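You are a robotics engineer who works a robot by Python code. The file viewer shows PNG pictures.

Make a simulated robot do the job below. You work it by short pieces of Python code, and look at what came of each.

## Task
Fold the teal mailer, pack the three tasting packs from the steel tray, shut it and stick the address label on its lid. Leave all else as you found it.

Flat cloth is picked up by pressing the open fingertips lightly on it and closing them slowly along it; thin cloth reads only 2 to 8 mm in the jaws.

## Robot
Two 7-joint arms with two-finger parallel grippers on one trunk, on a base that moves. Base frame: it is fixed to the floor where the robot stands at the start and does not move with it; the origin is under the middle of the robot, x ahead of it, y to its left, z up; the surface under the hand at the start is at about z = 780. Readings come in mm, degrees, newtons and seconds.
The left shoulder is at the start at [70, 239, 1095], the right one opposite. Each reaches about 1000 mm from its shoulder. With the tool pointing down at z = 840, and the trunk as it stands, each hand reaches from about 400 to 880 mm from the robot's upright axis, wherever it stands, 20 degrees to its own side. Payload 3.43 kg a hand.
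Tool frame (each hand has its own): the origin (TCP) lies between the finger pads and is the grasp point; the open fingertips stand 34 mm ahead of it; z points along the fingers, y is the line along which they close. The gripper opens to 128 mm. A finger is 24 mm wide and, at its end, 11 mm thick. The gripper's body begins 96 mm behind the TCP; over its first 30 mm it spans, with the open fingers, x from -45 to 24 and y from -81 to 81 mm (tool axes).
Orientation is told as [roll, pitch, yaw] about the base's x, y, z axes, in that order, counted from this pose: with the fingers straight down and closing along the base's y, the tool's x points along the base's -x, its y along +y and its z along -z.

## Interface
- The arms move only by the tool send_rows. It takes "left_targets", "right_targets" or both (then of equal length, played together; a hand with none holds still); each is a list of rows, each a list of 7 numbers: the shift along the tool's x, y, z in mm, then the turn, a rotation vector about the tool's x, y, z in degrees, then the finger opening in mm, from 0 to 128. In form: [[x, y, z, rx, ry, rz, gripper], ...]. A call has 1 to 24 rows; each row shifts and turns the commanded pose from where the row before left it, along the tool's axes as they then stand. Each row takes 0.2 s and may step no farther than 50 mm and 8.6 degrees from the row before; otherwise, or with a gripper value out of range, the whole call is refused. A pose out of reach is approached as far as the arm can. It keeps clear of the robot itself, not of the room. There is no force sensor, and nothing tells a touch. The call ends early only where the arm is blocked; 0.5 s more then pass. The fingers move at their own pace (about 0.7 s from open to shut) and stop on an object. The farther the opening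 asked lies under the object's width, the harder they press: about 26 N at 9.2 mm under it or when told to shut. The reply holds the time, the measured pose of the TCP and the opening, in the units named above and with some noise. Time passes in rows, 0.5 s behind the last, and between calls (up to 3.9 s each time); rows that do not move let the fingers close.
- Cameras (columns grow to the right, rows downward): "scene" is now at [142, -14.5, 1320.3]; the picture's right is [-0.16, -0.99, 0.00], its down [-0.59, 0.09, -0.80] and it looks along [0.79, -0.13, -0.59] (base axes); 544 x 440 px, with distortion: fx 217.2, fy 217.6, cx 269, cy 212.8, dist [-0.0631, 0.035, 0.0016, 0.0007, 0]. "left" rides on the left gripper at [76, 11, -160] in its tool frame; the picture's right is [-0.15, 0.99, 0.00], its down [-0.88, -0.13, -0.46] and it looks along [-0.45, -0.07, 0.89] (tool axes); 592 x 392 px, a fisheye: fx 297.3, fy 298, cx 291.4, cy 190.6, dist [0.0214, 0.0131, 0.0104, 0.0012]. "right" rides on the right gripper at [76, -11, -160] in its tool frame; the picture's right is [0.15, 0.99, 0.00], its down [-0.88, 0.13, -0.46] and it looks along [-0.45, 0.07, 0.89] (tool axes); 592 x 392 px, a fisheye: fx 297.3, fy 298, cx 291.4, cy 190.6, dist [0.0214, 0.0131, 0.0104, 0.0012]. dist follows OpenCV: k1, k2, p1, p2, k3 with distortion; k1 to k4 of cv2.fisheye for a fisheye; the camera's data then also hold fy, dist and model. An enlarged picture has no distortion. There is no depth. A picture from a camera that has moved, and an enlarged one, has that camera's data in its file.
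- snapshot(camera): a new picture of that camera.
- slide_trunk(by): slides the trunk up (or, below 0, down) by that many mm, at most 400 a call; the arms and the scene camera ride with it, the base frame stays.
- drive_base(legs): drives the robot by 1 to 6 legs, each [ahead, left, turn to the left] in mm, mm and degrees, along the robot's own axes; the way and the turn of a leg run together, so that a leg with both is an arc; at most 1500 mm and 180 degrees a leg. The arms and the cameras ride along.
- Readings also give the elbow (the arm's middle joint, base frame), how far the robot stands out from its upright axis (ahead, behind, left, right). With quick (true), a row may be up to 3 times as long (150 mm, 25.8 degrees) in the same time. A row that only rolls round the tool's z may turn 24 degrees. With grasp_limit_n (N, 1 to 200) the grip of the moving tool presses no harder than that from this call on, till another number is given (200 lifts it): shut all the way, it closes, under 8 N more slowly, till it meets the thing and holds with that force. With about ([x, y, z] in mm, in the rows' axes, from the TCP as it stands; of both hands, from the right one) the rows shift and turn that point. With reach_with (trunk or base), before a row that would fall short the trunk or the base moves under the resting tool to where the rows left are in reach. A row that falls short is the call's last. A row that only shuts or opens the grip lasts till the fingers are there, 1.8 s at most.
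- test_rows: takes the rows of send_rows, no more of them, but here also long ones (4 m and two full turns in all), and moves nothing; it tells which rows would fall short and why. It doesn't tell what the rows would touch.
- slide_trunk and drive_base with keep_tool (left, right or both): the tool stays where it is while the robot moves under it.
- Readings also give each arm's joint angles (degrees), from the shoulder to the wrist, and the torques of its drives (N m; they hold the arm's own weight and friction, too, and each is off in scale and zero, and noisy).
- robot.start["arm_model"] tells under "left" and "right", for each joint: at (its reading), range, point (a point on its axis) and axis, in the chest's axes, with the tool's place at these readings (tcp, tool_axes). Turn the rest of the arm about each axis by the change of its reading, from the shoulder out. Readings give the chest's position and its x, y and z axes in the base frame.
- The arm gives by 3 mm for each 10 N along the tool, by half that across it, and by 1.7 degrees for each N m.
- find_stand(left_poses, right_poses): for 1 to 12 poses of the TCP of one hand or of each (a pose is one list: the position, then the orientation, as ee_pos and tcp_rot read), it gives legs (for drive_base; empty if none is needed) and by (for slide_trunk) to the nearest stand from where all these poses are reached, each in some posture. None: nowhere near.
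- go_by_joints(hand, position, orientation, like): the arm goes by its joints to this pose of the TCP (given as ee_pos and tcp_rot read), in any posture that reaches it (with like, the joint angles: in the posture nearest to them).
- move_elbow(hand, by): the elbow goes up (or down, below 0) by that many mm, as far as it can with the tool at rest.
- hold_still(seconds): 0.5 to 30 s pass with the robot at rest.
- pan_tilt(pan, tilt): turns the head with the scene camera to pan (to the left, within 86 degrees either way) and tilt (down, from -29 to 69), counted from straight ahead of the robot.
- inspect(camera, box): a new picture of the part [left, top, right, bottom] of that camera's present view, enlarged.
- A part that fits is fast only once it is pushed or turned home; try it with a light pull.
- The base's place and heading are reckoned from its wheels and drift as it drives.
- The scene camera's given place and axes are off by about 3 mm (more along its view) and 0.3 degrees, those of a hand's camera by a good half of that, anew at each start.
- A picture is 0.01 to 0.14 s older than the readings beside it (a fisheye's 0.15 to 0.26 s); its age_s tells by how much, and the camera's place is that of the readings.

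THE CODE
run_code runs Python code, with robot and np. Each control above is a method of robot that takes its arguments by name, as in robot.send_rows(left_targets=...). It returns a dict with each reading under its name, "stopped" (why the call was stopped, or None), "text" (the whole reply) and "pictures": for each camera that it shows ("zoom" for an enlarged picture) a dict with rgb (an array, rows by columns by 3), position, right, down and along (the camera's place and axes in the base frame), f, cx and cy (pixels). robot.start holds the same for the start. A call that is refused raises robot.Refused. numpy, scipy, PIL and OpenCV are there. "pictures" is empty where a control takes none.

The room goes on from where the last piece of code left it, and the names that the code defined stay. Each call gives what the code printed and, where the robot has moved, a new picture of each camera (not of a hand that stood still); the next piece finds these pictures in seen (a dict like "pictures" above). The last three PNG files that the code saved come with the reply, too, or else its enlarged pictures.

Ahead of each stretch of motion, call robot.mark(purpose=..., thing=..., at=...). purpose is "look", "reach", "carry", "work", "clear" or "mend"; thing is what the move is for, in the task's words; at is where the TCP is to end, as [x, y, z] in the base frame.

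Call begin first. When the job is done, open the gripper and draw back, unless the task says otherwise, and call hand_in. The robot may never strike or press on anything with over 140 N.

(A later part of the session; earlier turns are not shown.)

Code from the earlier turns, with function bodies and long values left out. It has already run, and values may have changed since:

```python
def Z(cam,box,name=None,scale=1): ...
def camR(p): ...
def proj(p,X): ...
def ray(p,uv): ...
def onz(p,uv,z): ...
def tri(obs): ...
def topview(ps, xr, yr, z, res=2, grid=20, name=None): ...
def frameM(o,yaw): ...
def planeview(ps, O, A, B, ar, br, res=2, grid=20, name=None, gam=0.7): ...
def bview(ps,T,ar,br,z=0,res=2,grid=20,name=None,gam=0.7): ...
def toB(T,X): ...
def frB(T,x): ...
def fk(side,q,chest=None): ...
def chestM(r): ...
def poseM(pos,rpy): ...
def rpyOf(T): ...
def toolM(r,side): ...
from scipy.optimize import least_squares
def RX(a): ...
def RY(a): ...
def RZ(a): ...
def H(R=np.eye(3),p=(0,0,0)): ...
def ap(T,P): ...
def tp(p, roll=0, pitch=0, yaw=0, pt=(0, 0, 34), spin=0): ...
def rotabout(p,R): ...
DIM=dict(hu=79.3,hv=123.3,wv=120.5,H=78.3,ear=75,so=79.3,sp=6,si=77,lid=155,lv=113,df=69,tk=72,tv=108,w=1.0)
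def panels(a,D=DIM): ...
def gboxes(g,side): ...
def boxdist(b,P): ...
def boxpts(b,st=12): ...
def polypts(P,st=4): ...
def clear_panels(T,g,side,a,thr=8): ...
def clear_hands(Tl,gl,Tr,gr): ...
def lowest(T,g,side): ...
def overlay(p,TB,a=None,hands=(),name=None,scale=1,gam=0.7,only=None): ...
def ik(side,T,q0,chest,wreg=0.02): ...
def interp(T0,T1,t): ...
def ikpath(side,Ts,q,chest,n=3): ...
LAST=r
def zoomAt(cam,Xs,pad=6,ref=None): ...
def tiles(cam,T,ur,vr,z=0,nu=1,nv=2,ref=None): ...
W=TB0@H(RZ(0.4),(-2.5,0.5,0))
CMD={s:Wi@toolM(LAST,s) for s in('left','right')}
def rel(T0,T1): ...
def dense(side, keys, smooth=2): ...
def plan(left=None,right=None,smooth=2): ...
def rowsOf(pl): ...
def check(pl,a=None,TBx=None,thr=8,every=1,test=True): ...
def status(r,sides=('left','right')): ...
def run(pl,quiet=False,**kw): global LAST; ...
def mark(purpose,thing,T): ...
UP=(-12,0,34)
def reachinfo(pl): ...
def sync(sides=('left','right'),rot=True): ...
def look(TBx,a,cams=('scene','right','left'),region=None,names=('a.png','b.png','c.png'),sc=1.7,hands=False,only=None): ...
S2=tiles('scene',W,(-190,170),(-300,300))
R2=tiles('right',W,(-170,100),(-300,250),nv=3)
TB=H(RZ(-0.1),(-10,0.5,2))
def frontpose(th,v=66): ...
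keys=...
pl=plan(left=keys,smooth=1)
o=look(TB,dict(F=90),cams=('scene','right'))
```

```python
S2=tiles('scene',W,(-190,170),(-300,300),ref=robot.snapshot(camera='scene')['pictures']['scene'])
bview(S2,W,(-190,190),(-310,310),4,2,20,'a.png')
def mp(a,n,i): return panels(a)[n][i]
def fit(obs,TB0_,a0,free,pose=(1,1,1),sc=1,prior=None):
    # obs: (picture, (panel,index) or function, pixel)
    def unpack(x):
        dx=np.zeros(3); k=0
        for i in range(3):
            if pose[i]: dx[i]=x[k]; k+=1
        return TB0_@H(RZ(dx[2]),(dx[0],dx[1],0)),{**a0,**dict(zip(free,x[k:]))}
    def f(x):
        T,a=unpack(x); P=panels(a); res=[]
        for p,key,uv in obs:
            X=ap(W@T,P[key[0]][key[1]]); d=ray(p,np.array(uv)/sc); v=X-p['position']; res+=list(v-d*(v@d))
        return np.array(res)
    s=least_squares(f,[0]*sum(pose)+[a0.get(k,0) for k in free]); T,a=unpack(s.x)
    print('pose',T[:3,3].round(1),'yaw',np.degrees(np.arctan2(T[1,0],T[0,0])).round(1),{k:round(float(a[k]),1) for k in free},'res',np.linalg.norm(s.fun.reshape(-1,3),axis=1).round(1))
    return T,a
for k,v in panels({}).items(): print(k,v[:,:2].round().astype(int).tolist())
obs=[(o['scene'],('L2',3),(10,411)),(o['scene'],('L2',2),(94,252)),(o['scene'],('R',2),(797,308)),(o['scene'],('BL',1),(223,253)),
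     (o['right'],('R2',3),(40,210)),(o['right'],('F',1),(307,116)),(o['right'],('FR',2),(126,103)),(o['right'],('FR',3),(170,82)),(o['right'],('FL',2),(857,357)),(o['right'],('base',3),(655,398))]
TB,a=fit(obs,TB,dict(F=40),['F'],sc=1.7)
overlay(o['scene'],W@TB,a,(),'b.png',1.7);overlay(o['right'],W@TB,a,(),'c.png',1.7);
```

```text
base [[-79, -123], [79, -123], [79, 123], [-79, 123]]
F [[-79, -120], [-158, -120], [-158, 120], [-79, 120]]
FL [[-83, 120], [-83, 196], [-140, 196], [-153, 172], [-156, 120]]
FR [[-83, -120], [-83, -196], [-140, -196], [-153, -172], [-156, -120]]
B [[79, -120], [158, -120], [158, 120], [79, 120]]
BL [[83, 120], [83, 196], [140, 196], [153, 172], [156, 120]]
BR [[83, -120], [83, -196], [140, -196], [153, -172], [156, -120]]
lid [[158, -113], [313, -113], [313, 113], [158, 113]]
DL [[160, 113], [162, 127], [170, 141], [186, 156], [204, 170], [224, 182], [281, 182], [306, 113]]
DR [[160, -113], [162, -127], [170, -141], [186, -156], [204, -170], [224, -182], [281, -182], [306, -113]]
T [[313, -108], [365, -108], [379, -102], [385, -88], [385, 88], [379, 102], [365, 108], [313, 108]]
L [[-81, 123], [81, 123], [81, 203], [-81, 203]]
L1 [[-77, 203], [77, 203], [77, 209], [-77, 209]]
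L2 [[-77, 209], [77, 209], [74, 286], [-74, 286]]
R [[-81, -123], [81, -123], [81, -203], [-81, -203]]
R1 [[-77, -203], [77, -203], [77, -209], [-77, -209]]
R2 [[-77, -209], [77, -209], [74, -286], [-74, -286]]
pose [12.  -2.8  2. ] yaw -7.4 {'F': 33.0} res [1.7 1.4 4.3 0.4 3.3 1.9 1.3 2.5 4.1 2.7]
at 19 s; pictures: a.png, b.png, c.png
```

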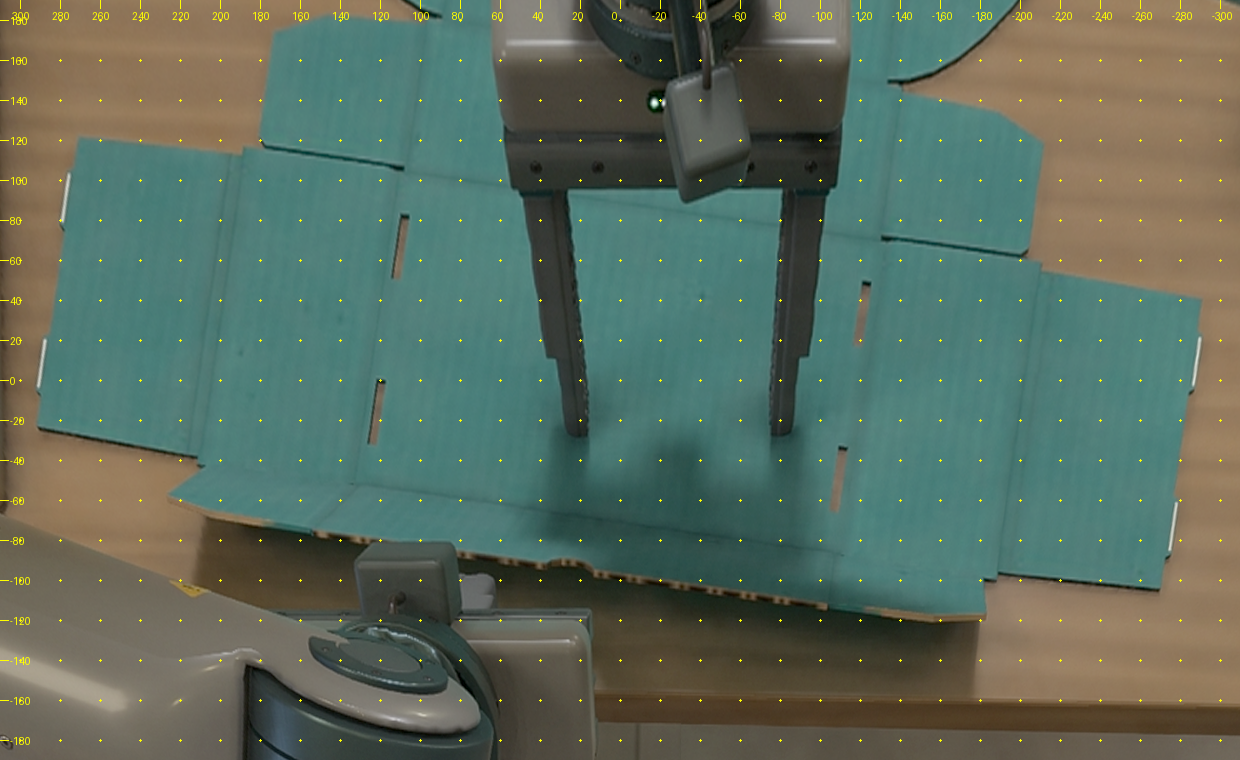

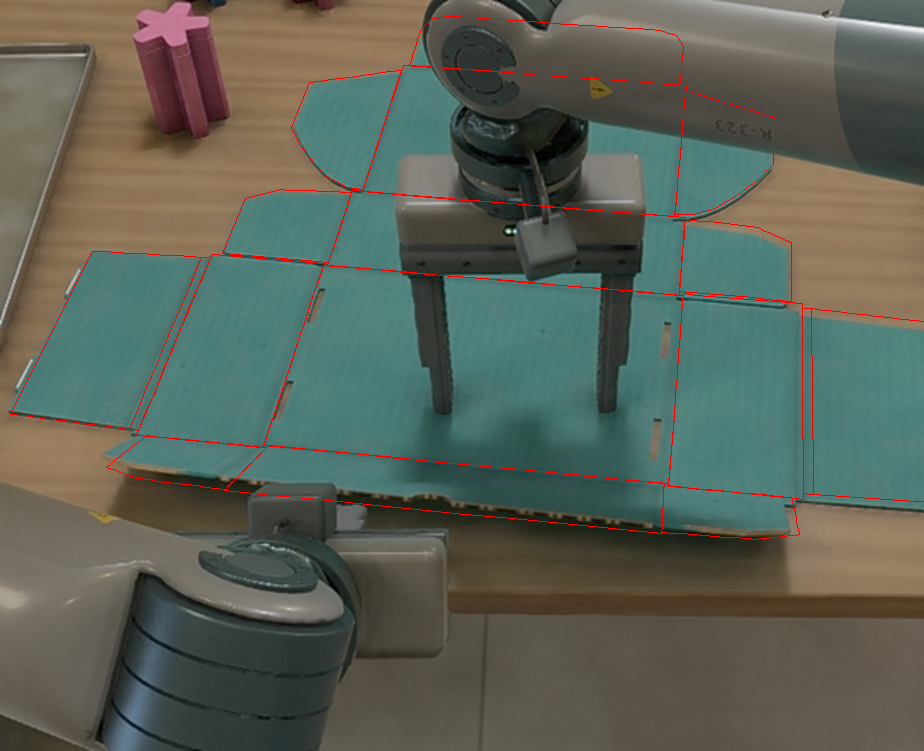

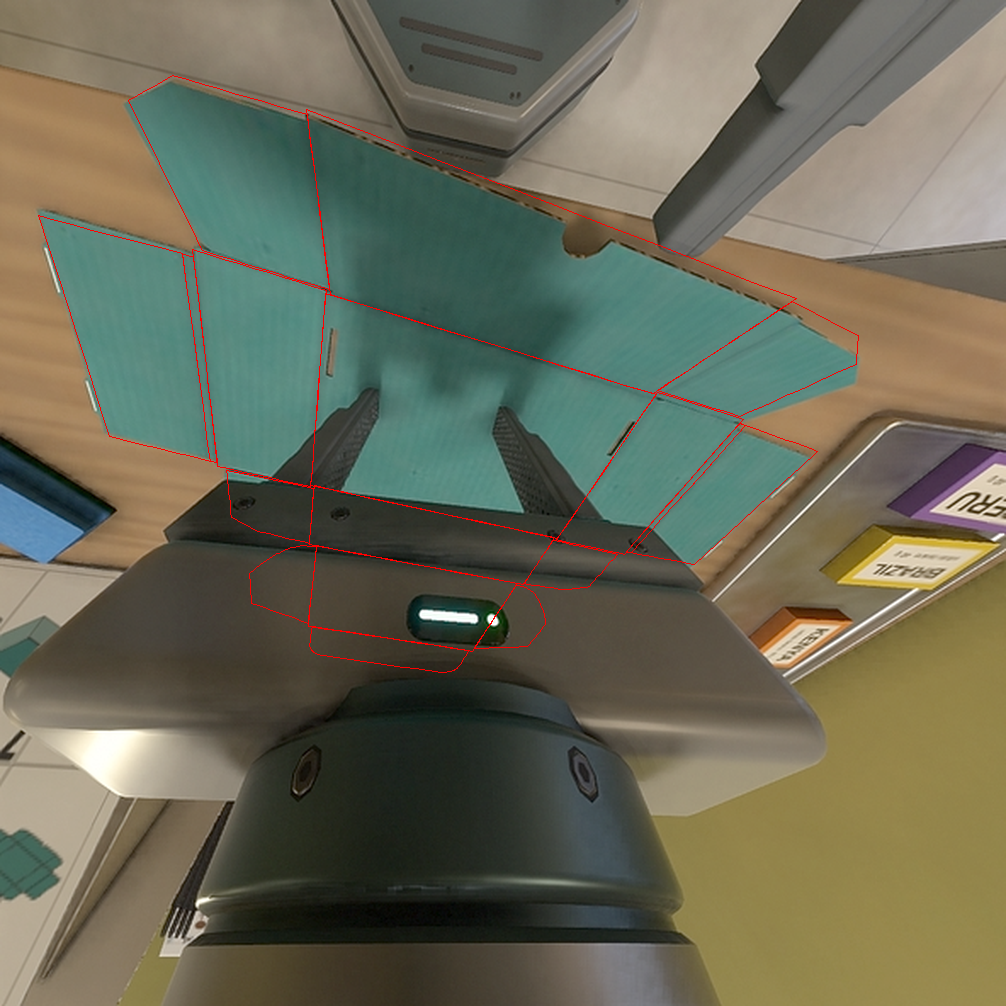

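```python
TB=H(RZ(-7.8),(11.5,-2.5,2))
def tipcorners(g=0,which=None):
    h=g/2; ys=(-h-11,h+11) if which is None else ((h,h+11) if which>0 else(-h-11,-h))
    return np.array([(x,y,34) for x in(-12,12) for y in ys],float)
def touch(T,p,n,g=0,which=None):
    # shift pose T along n so that its deepest fingertip corner just touches the plane (p,n); n points to the hand
    d=((ap(T,tipcorners(g,which))-p)@n).min(); T=T.copy(); T[:3,3]-=d*n; return T
def frontpose(th,v=38,r=65,yw=-15):
    t=np.radians(th); e=np.array([-np.cos(t),0,np.sin(t)]); n=np.array([-np.sin(t),0,-np.cos(t)]); h=np.array([-79.3,v,1])
    C=h+r*e+n
    return TB@touch(tp(C,0,-45,yw,UP),C,n)
hold=lambda w: TB@tp((22,-2,w))
Tc=CMD['right'].copy(); Tc[2,3]+=9
pl=plan(right=[(Tc,90,0.3),(hold(7),112,0.7),(hold(-7),112,0.6)],left=[(frontpose(30,50,70),0,0.8),(frontpose(34),0,0.8)])
check(pl,dict(F=35),TB,thr=3,every=2)
```

```text
left rows 8 max step 4.1 max turn 5.7
right rows 8 max step 14.9 max turn 2.2
hands (91.6, 'body', 'cam', 0)
  left 0 {'F': ('tip-', 2.3)}
  left 6 {'F': ('tip+', 0.6)}
  right 6 {'base': ('tip+', -3.3)}
every row is in reach
at 19 s; pictures: scene
```

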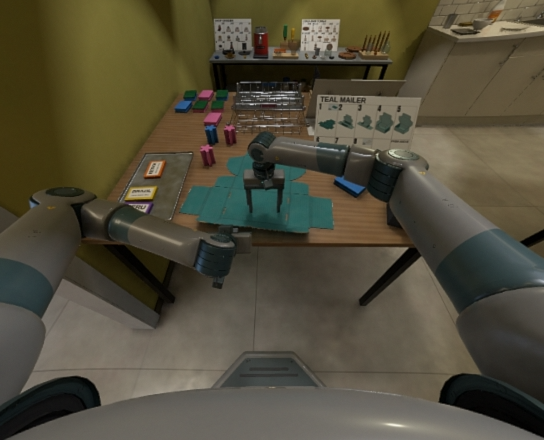

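```python
mark('mend','teal mailer base: firmer hold after it slid',pl['right'][-1][0]); run(pl)
keys=[(frontpose(t),0,0.2) for t in (44,56,68,80,92,104,116,128,138,145,148)]+[(None,0,0.4)]+[(frontpose(t),0,0.2) for t in(135,117,99,82,68)]
pl=plan(left=keys,smooth=1); check(pl)
mark('work','teal mailer front wall',frontpose(148)); run(pl)
o=look(TB,dict(F=90),cams=('scene','right'))
```

```text
left tip [-127.    55.1   28.4] err [-2.6 -1.6 -0.5] [ 0.  -0.3 -0.1] g 0.0 q [  74.   41. -111.  135.   12.  -73.   90.] tq [22.13, 3.89, 9.33, 1.26, -0.77, -0.1, -0.16] elb [-275.  455.  309.]
right tip [32.2 -5.8  3.3] err [-0.7  1.7  8.3] [-0.1  0.2  0.2] g 111.6 q [  77.    1.  -89.   56. -101.   83. -118.] tq [29.26, -3.48, 5.85, 0.32, -0.56, -0.77, 0.06] elb [-189. -261.  317.]
t 21.6 stopped None chest z 1195.4
left rows 18 max step 20.4 max turn 0.0
hands (31.6, 'body', 'cam', 10)
every row is in reach
left tip [-98.   51.6  51.8] err [-0.9 -1.2 -1.8] [-0.1 -0.4 -0.1] g 0.0 q [  78.   40. -110.  133.   18.  -70.   89.] tq [22.26, 2.06, 10.56, 1.85, -1.17, -0.12, 0.06] elb [-265.  451.  333.]
right tip [32.3 -6.   2.6] err [-0.8  1.6  7.6] [-0.1 -0.1  0.1] g 111.6 q [  77.    2.  -89.   57. -101.   83. -117.] tq [28.26, -3.17, 5.06, 0.09, -0.21, 0.1, 0.0] elb [-189. -262.  318.]
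t 25.7 stopped None chest z 1192.7
at 26 s; pictures: scene, right, left, a.png, b.png
```

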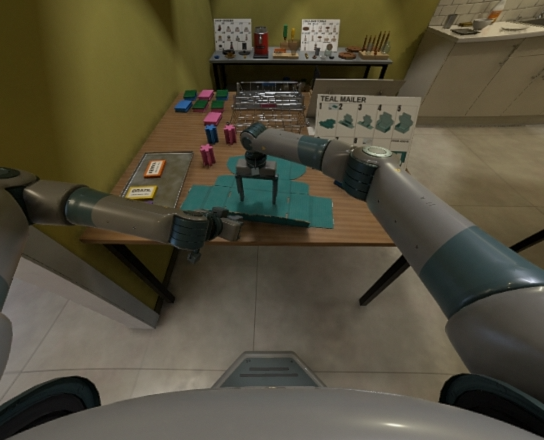

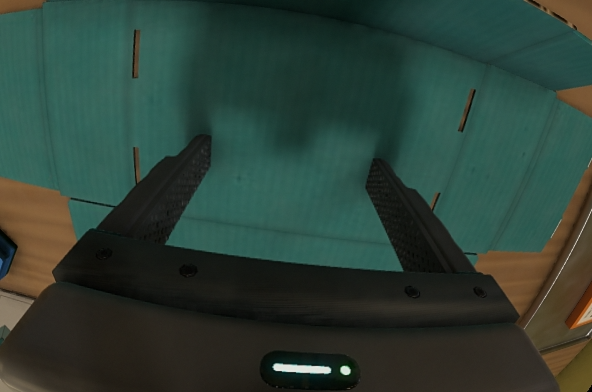

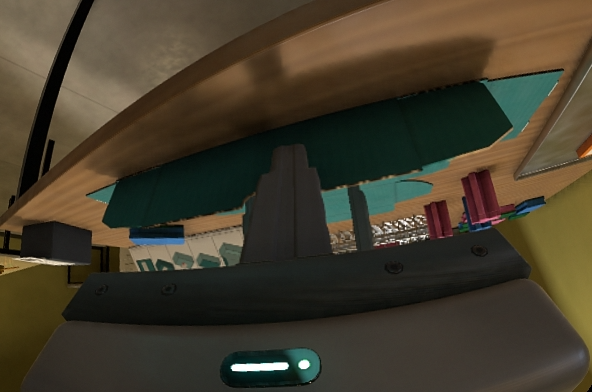

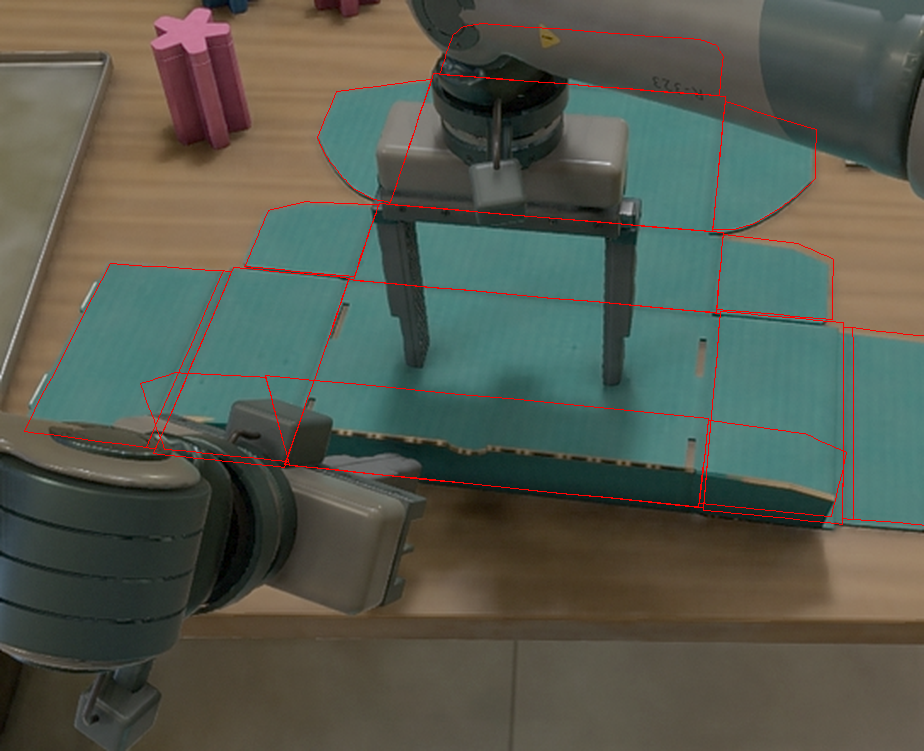

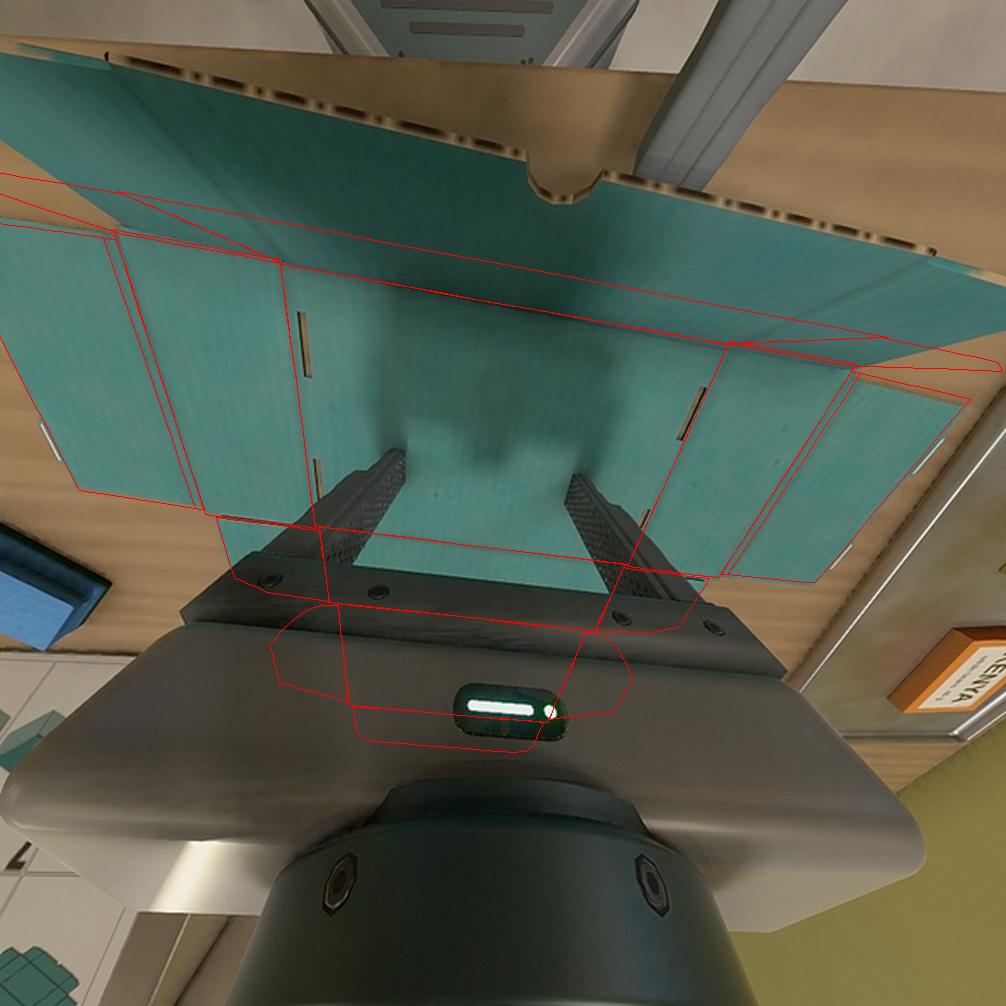

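```python
TB,a=fit([(o['right'],('F',1),(108,58)),(o['right'],('F',2),(933,251)),(o['scene'],('FR',2),(834,499))],TB,dict(F=68),['F'],pose=(0,0,0),sc=1.7)
print(clear_panels(np.linalg.inv(W@TB)@toolM(LAST,'left'),0,'left',a,20))
o=look(TB,a,cams=('scene','right','left'),region=[(u,v,w) for u in(-130,-80) for v in(0,70) for w in(30,90)],sc=1.3)
```

```text
pose [11.5 -2.5  2. ] yaw -7.8 {'F': 68.7} res [2.2 4.7 7.4]
{'F': ('tip+', 3.2)}
at 26 s; pictures: a.png, b.png, c.png
```

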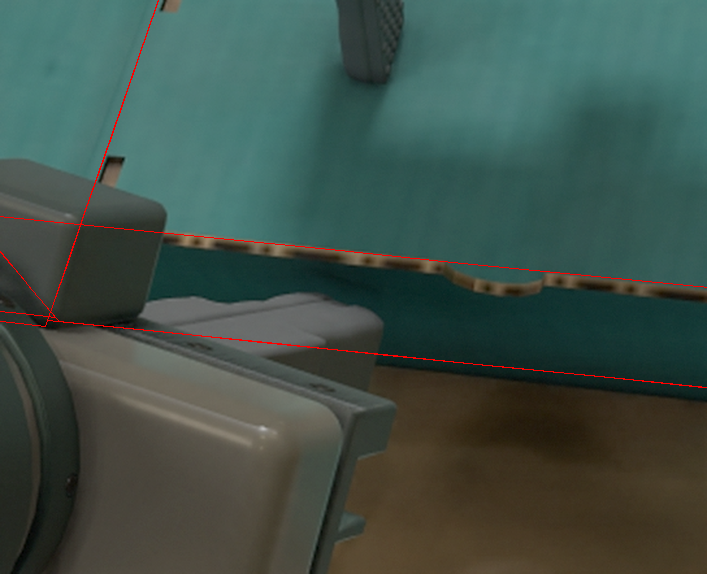

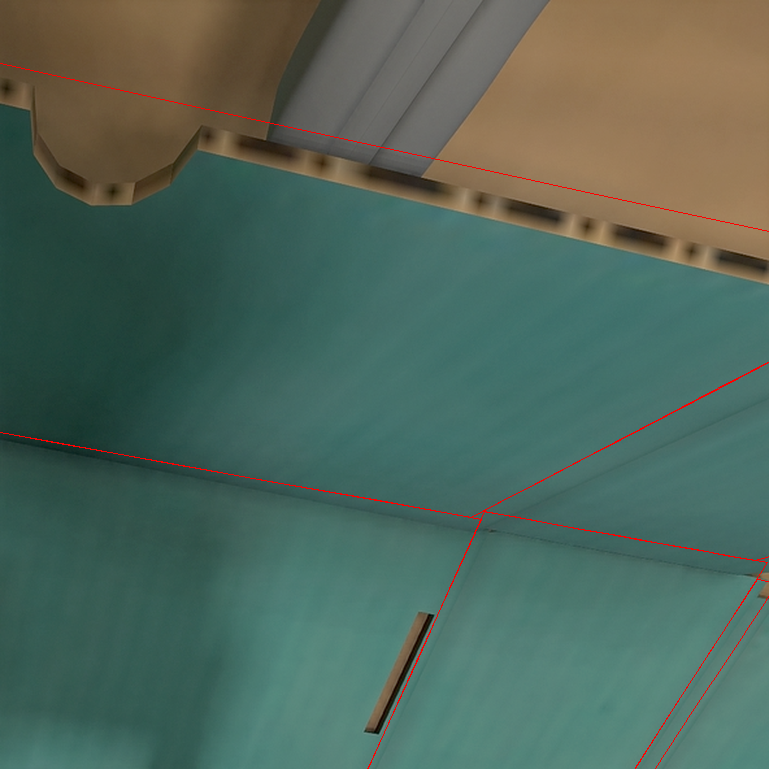

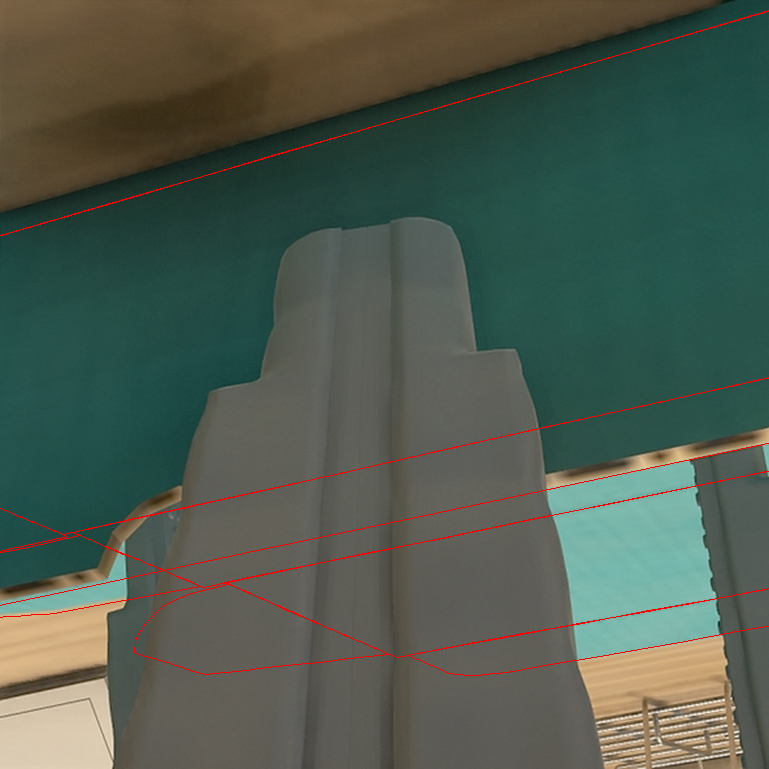

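```python
TB=H(RZ(-7.9),(11.5,-2.5,0))
keys=[(frontpose(t),0,0.2) for t in (80,95,110,125,140,152,162,169,172)]+[(None,0,0.6)]
pl=plan(left=keys,smooth=1); check(pl)
mark('work','teal mailer front wall',frontpose(172)); run(pl)
o=look(TB,dict(F=172),cams=('scene','right'))
```

```text
left rows 12 max step 17.1 max turn 0.1
hands (24.8, 'tip+', 'tip+', 10)
every row is in reach
left tip [-13.7  39.8  25.5] err [-5.6 -0.9  8.1] [-0.1 -0.1 -0.2] g 0.0 q [  78.   36. -109.  116.   22.  -58.   84.] tq [20.6, 1.74, 7.53, -6.65, -0.94, -0.47, -0.23] elb [-247.  423.  331.]
right tip [32.5 -6.   2.4] err [-0.7  1.5  7.4] [-0.  -0.3 -0. ] g 111.7 q [  77.    1.  -89.   55. -101.   83. -118.] tq [27.38, -4.02, 6.25, 1.41, 1.12, 0.36, 0.04] elb [-187. -259.  322.]
t 28.7 stopped None chest z 1195.8
at 29 s; pictures: scene, left, a.png, b.png
```

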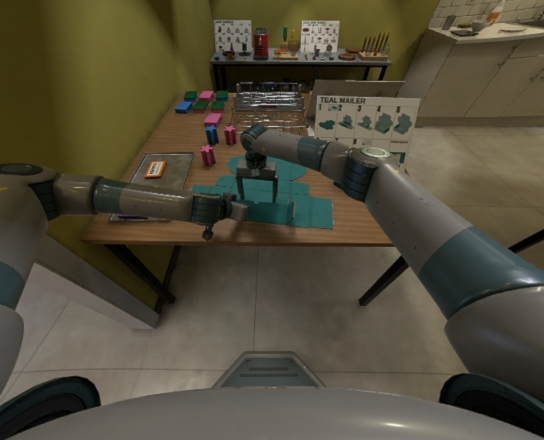

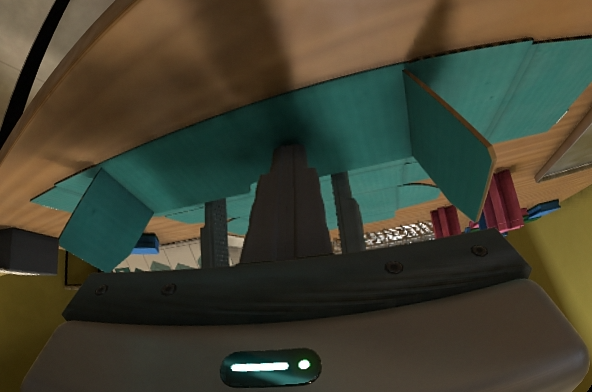

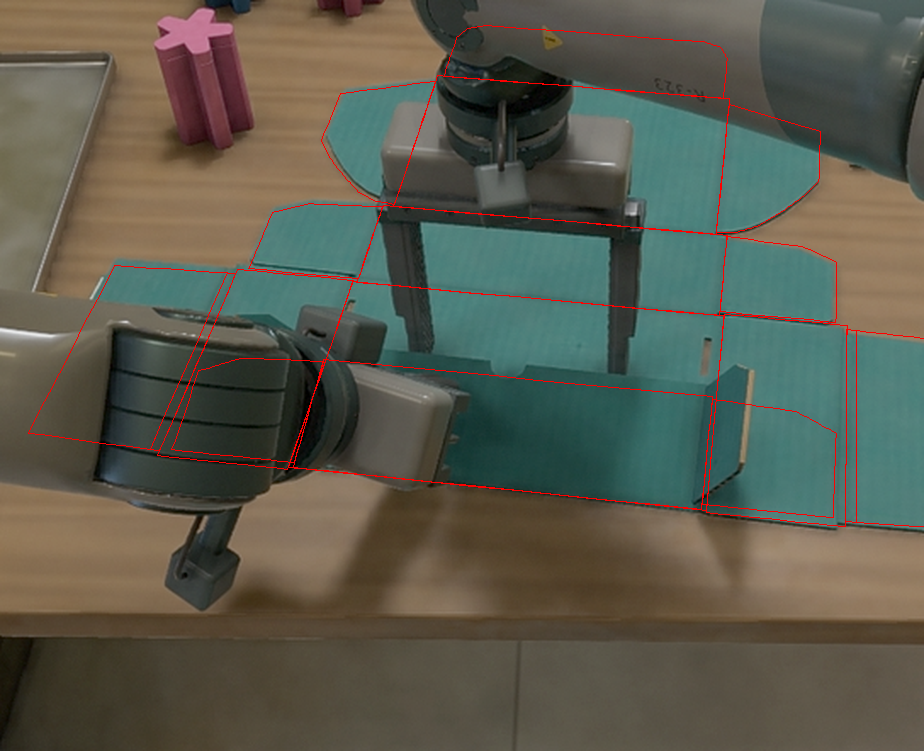

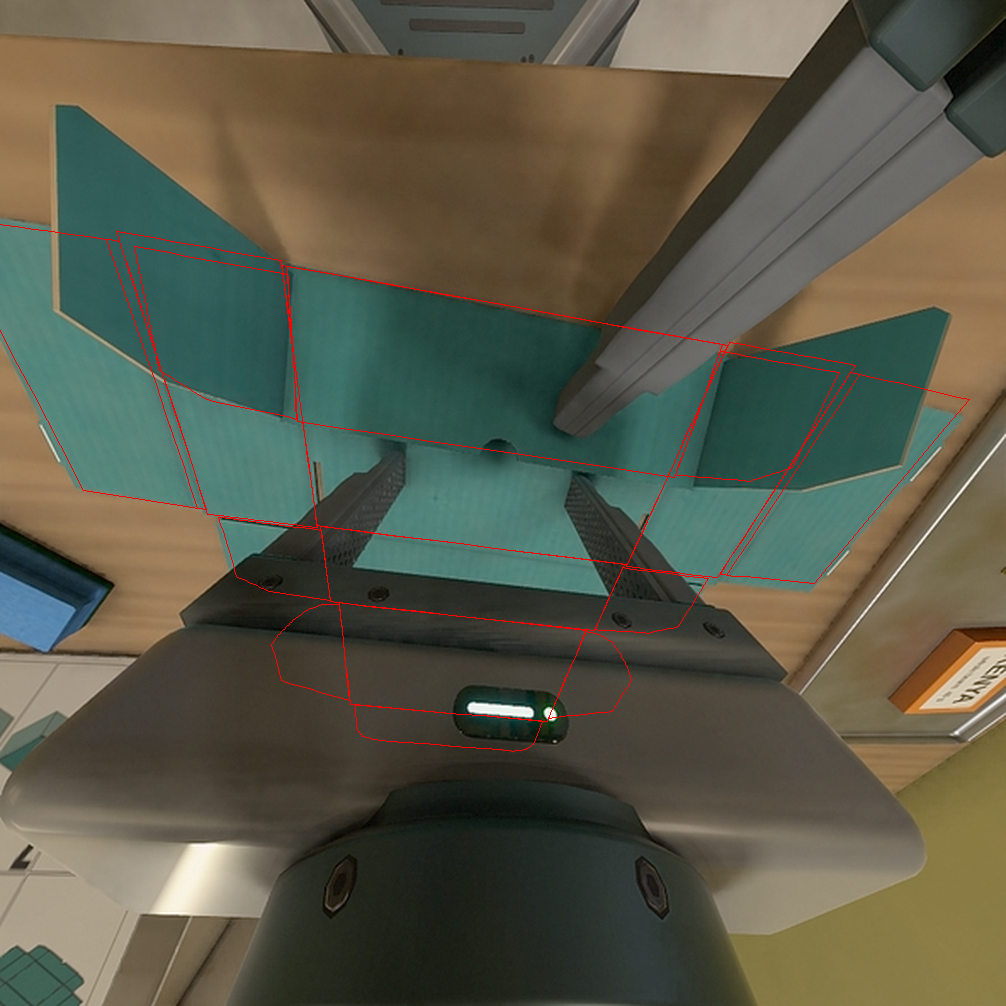

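```python
keys=[(frontpose(t),0,0.2) for t in (160,146,130,113,96,80,66,54,46)]
pl=plan(left=keys,smooth=1)
mark('clear','teal mailer front wall',frontpose(46)); run(pl)
o=look(TB,dict(F=75),cams=('scene','right','left'))
```

```text
left tip [-115.8   55.5   36.8] err [ 0.6 -0.5 -0.5] [ 0.1 -0.4  0.2] g 0.0 q [  75.   41. -110.  134.   14.  -72.   90.] tq [20.51, 1.43, 8.52, 1.53, -1.19, -0.06, 0.1] elb [-272.  454.  319.]
right tip [32.5 -6.1  2.4] err [-0.5  1.4  7.4] [-0.  -0.1 -0. ] g 111.7 q [  77.    2.  -89.   56. -101.   83. -117.] tq [28.33, -4.08, 5.07, 0.69, 0.39, -0.19, 0.12] elb [-188. -260.  321.]
t 31.2 stopped None chest z 1195.5
at 31 s; pictures: scene, left, a.png, b.png, c.png
```

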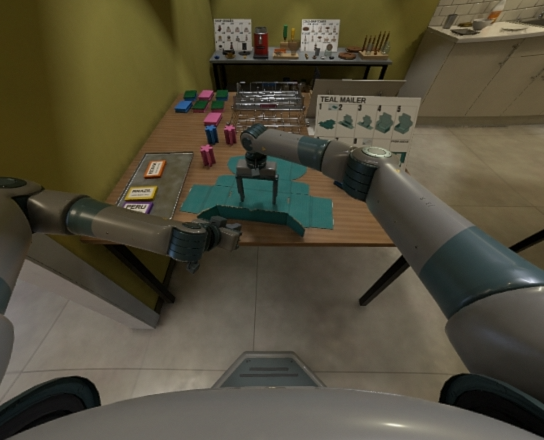

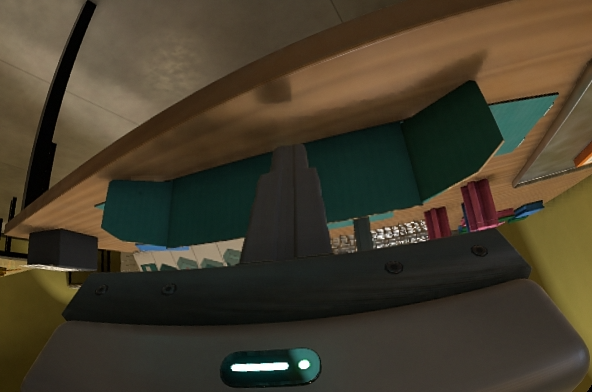

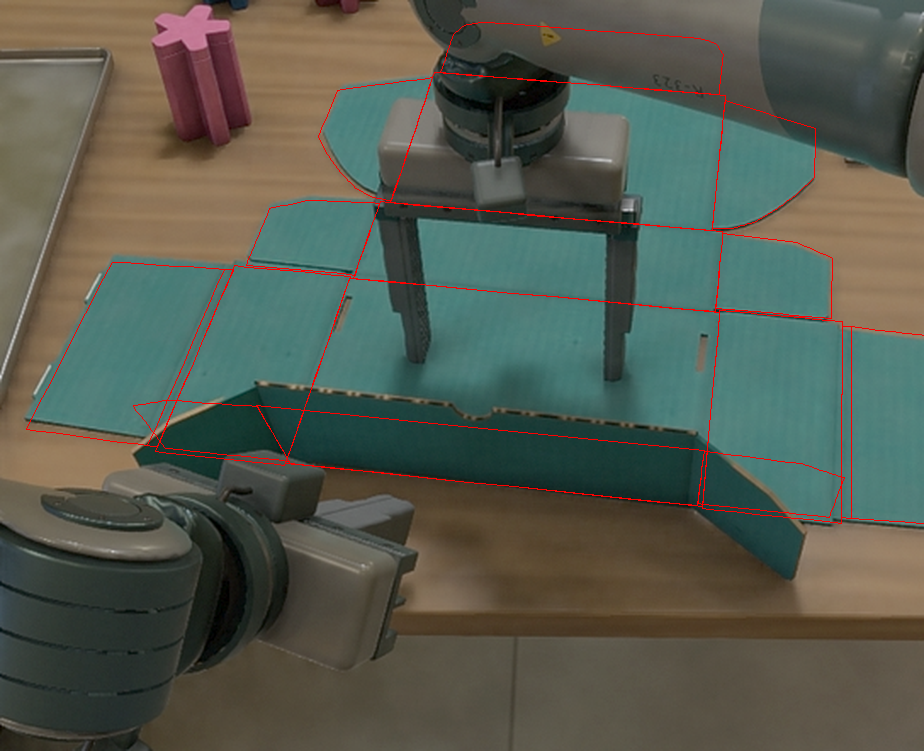

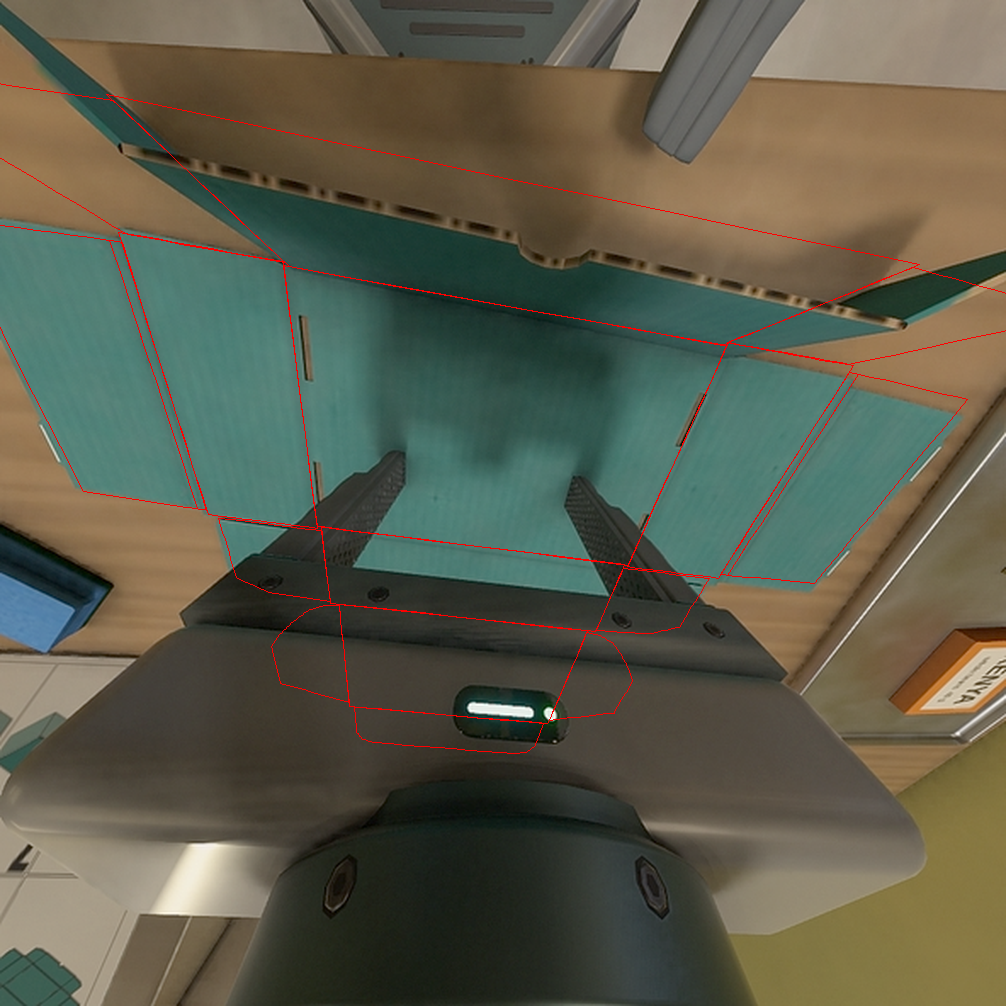

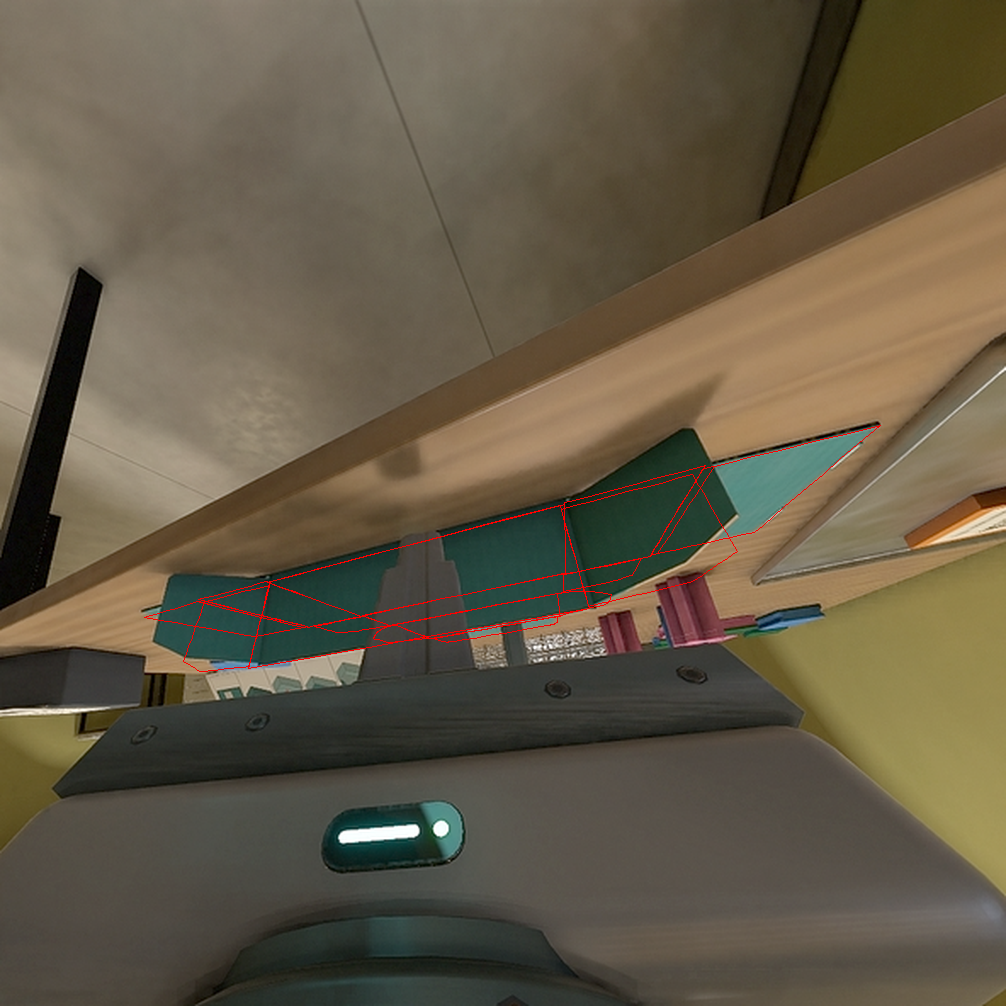

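```python
obs=[(o['right'],('F',1),(122,148)),(o['right'],('F',2),(903,325)),(o['scene'],('F',1),(697,434)),(o['scene'],('F',2),(258,384)),
     (o['scene'],('FR',1),(793,580)),(o['scene'],('FR',2),(805,531)),(o['scene'],('FL',2),(134,452)),(o['left'],('FL',1),(692,429)),(o['left'],('FL',2),(737,515)),(o['left'],('FR',1),(168,575)),
     (o['scene'],('L2',2),(117,259)),(o['scene'],('L2',3),(28,421)),(o['right'],('L2',3),(962,413)),(o['right'],('R2',2),(82,492)),(o['left'],('L2',3),(878,424))]
for Hh in (78.3,77,76):
    DIM['H']=Hh
    T_,a=fit(obs,TB,dict(F=83,FL=-30,FR=-30),['F','FL','FR'],sc=1.7)
DIM['H']=77.5
TB,a=fit(obs,TB,dict(F=83,FL=-30,FR=-30),['F','FL','FR'],sc=1.7)
```

```text
pose [14.2 -0.8  0. ] yaw -8.7 {'F': 82.3, 'FL': -35.4, 'FR': -36.6} res [1.1 2.8 1.9 0.6 1.8 1.9 1.6 2.  4.2 4.4 3.2 1.6 1.6 2.2 3.5]
pose [14.2 -0.8  0. ] yaw -8.7 {'F': 82.4, 'FL': -35.5, 'FR': -36.6} res [2.  3.  1.5 0.2 1.8 1.8 1.6 2.  4.3 4.4 3.2 1.7 1.6 2.2 3.5]
pose [14.1 -0.7  0. ] yaw -8.7 {'F': 82.5, 'FL': -35.6, 'FR': -36.6} res [2.7 3.4 1.2 0.6 1.8 1.7 1.6 1.9 4.3 4.4 3.2 1.7 1.6 2.3 3.5]
pose [14.2 -0.8  0. ] yaw -8.7 {'F': 82.4, 'FL': -35.5, 'FR': -36.6} res [1.6 2.9 1.6 0.3 1.8 1.9 1.6 2.  4.2 4.4 3.2 1.6 1.6 2.2 3.5]
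at 31 s; pictures: none, as the robot has not moved
```

```python
ANG=dict(a)
TBn=H(RZ(-1),(-119,0,0))
Lside=tp((58,205,16),-55)
keysL=[(tp((-125,120,105),-8,-36,-18),0,0.6),(tp((-70,195,115),-30,-20,-9),0,0.8),(tp((30,210,55),-50,-3,-1),0,0.8),(Lside,0,0.5)]
Tc=CMD['right'].copy(); Tc[2,3]+=13
keysR=[(Tc,112,0.4),(TB@tp((-5,0,8)),112,0.6),(TB@tp((-62,0,8)),112,0.7),(TB@tp((-69,0,8)),112,0.3),
       (interp(TB,TBn,0.15)@tp((-67.4,0,8)),112,0.4),(interp(TB,TBn,0.9)@tp((-67.4,0,8)),112,1.5),(TBn@tp((-67.4,0,8)),112,0.5)]
pl=plan(left=keysL,right=keysR); reachinfo(pl); check(pl)
for i in range(0,14): print(i,clear_panels(np.linalg.inv(TB)@pl['left'][i][0],0,'left',ANG,15),min(lowest(*pl['left'][i],'left').values()))
```

```text
left shoulder-wrist 354.0 741.0
right shoulder-wrist 524.0 711.0
left rows 22 max step 31.1 max turn 6.3
right rows 22 max step 16.3 max turn 0.8
hands (107.5, 'tip-', 'fin+', 6)
every row is in reach
0 {} 50.4
1 {} 72.3
2 {} 91.6
3 {} 98.0
4 {} 99.9
5 {} 102.2
6 {} 103.5
7 {} 94.5
8 {} 79.8
9 {} 65.5
10 {} 51.5
11 {} 37.0
12 {} 22.0
13 {'L': ('tip+', 13.2), 'L1': ('tip+', 8.4), 'L2': ('tip+', 6.0)} 7.0
at 31 s; pictures: scene
```

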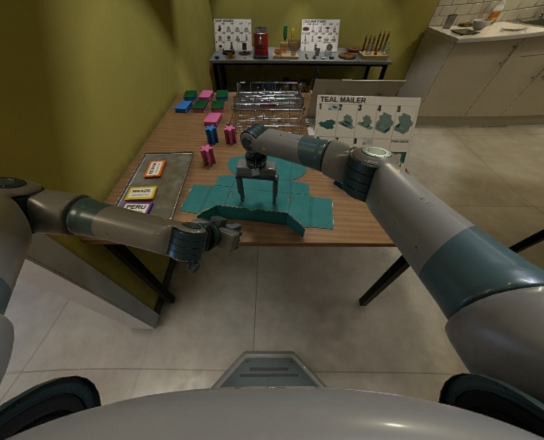

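```python
mark('carry','teal mailer: to the table edge, so that its flaps can be got under',pl['right'][-1][0]); run(pl)
TB=TBn.copy()
o=look(TB,ANG,cams=('scene','right','left'),region=[(u,v,w) for u in(-130,300) for v in(-290,290) for w in(0,60)])
```

```text
left tip [ 56.3 201.3  18.4] err [-1.8 -3.7  2.4] [-0.1 -0.3 -0. ] g 0.0 q [ 68.  38. -86.  46. 142. -73. -11.] tq [30.54, 5.7, 8.53, -1.28, 0.32, -0.08, -0.04] elb [-270.  439.  286.]
right tip [-189.8    2.4    8. ] err [-3.5  1.5  0. ] [-0.4 -0.2 -0. ] g 111.5 q [  75.   11.  -94.  106. -106.   88.  -84.] tq [34.75, -3.92, 12.99, 1.55, 0.02, -0.07, 0.08] elb [-197. -335.  303.]
t 36.7 stopped None chest z 1194.8
at 37 s; pictures: scene, right, left, a.png, b.png, c.png
```

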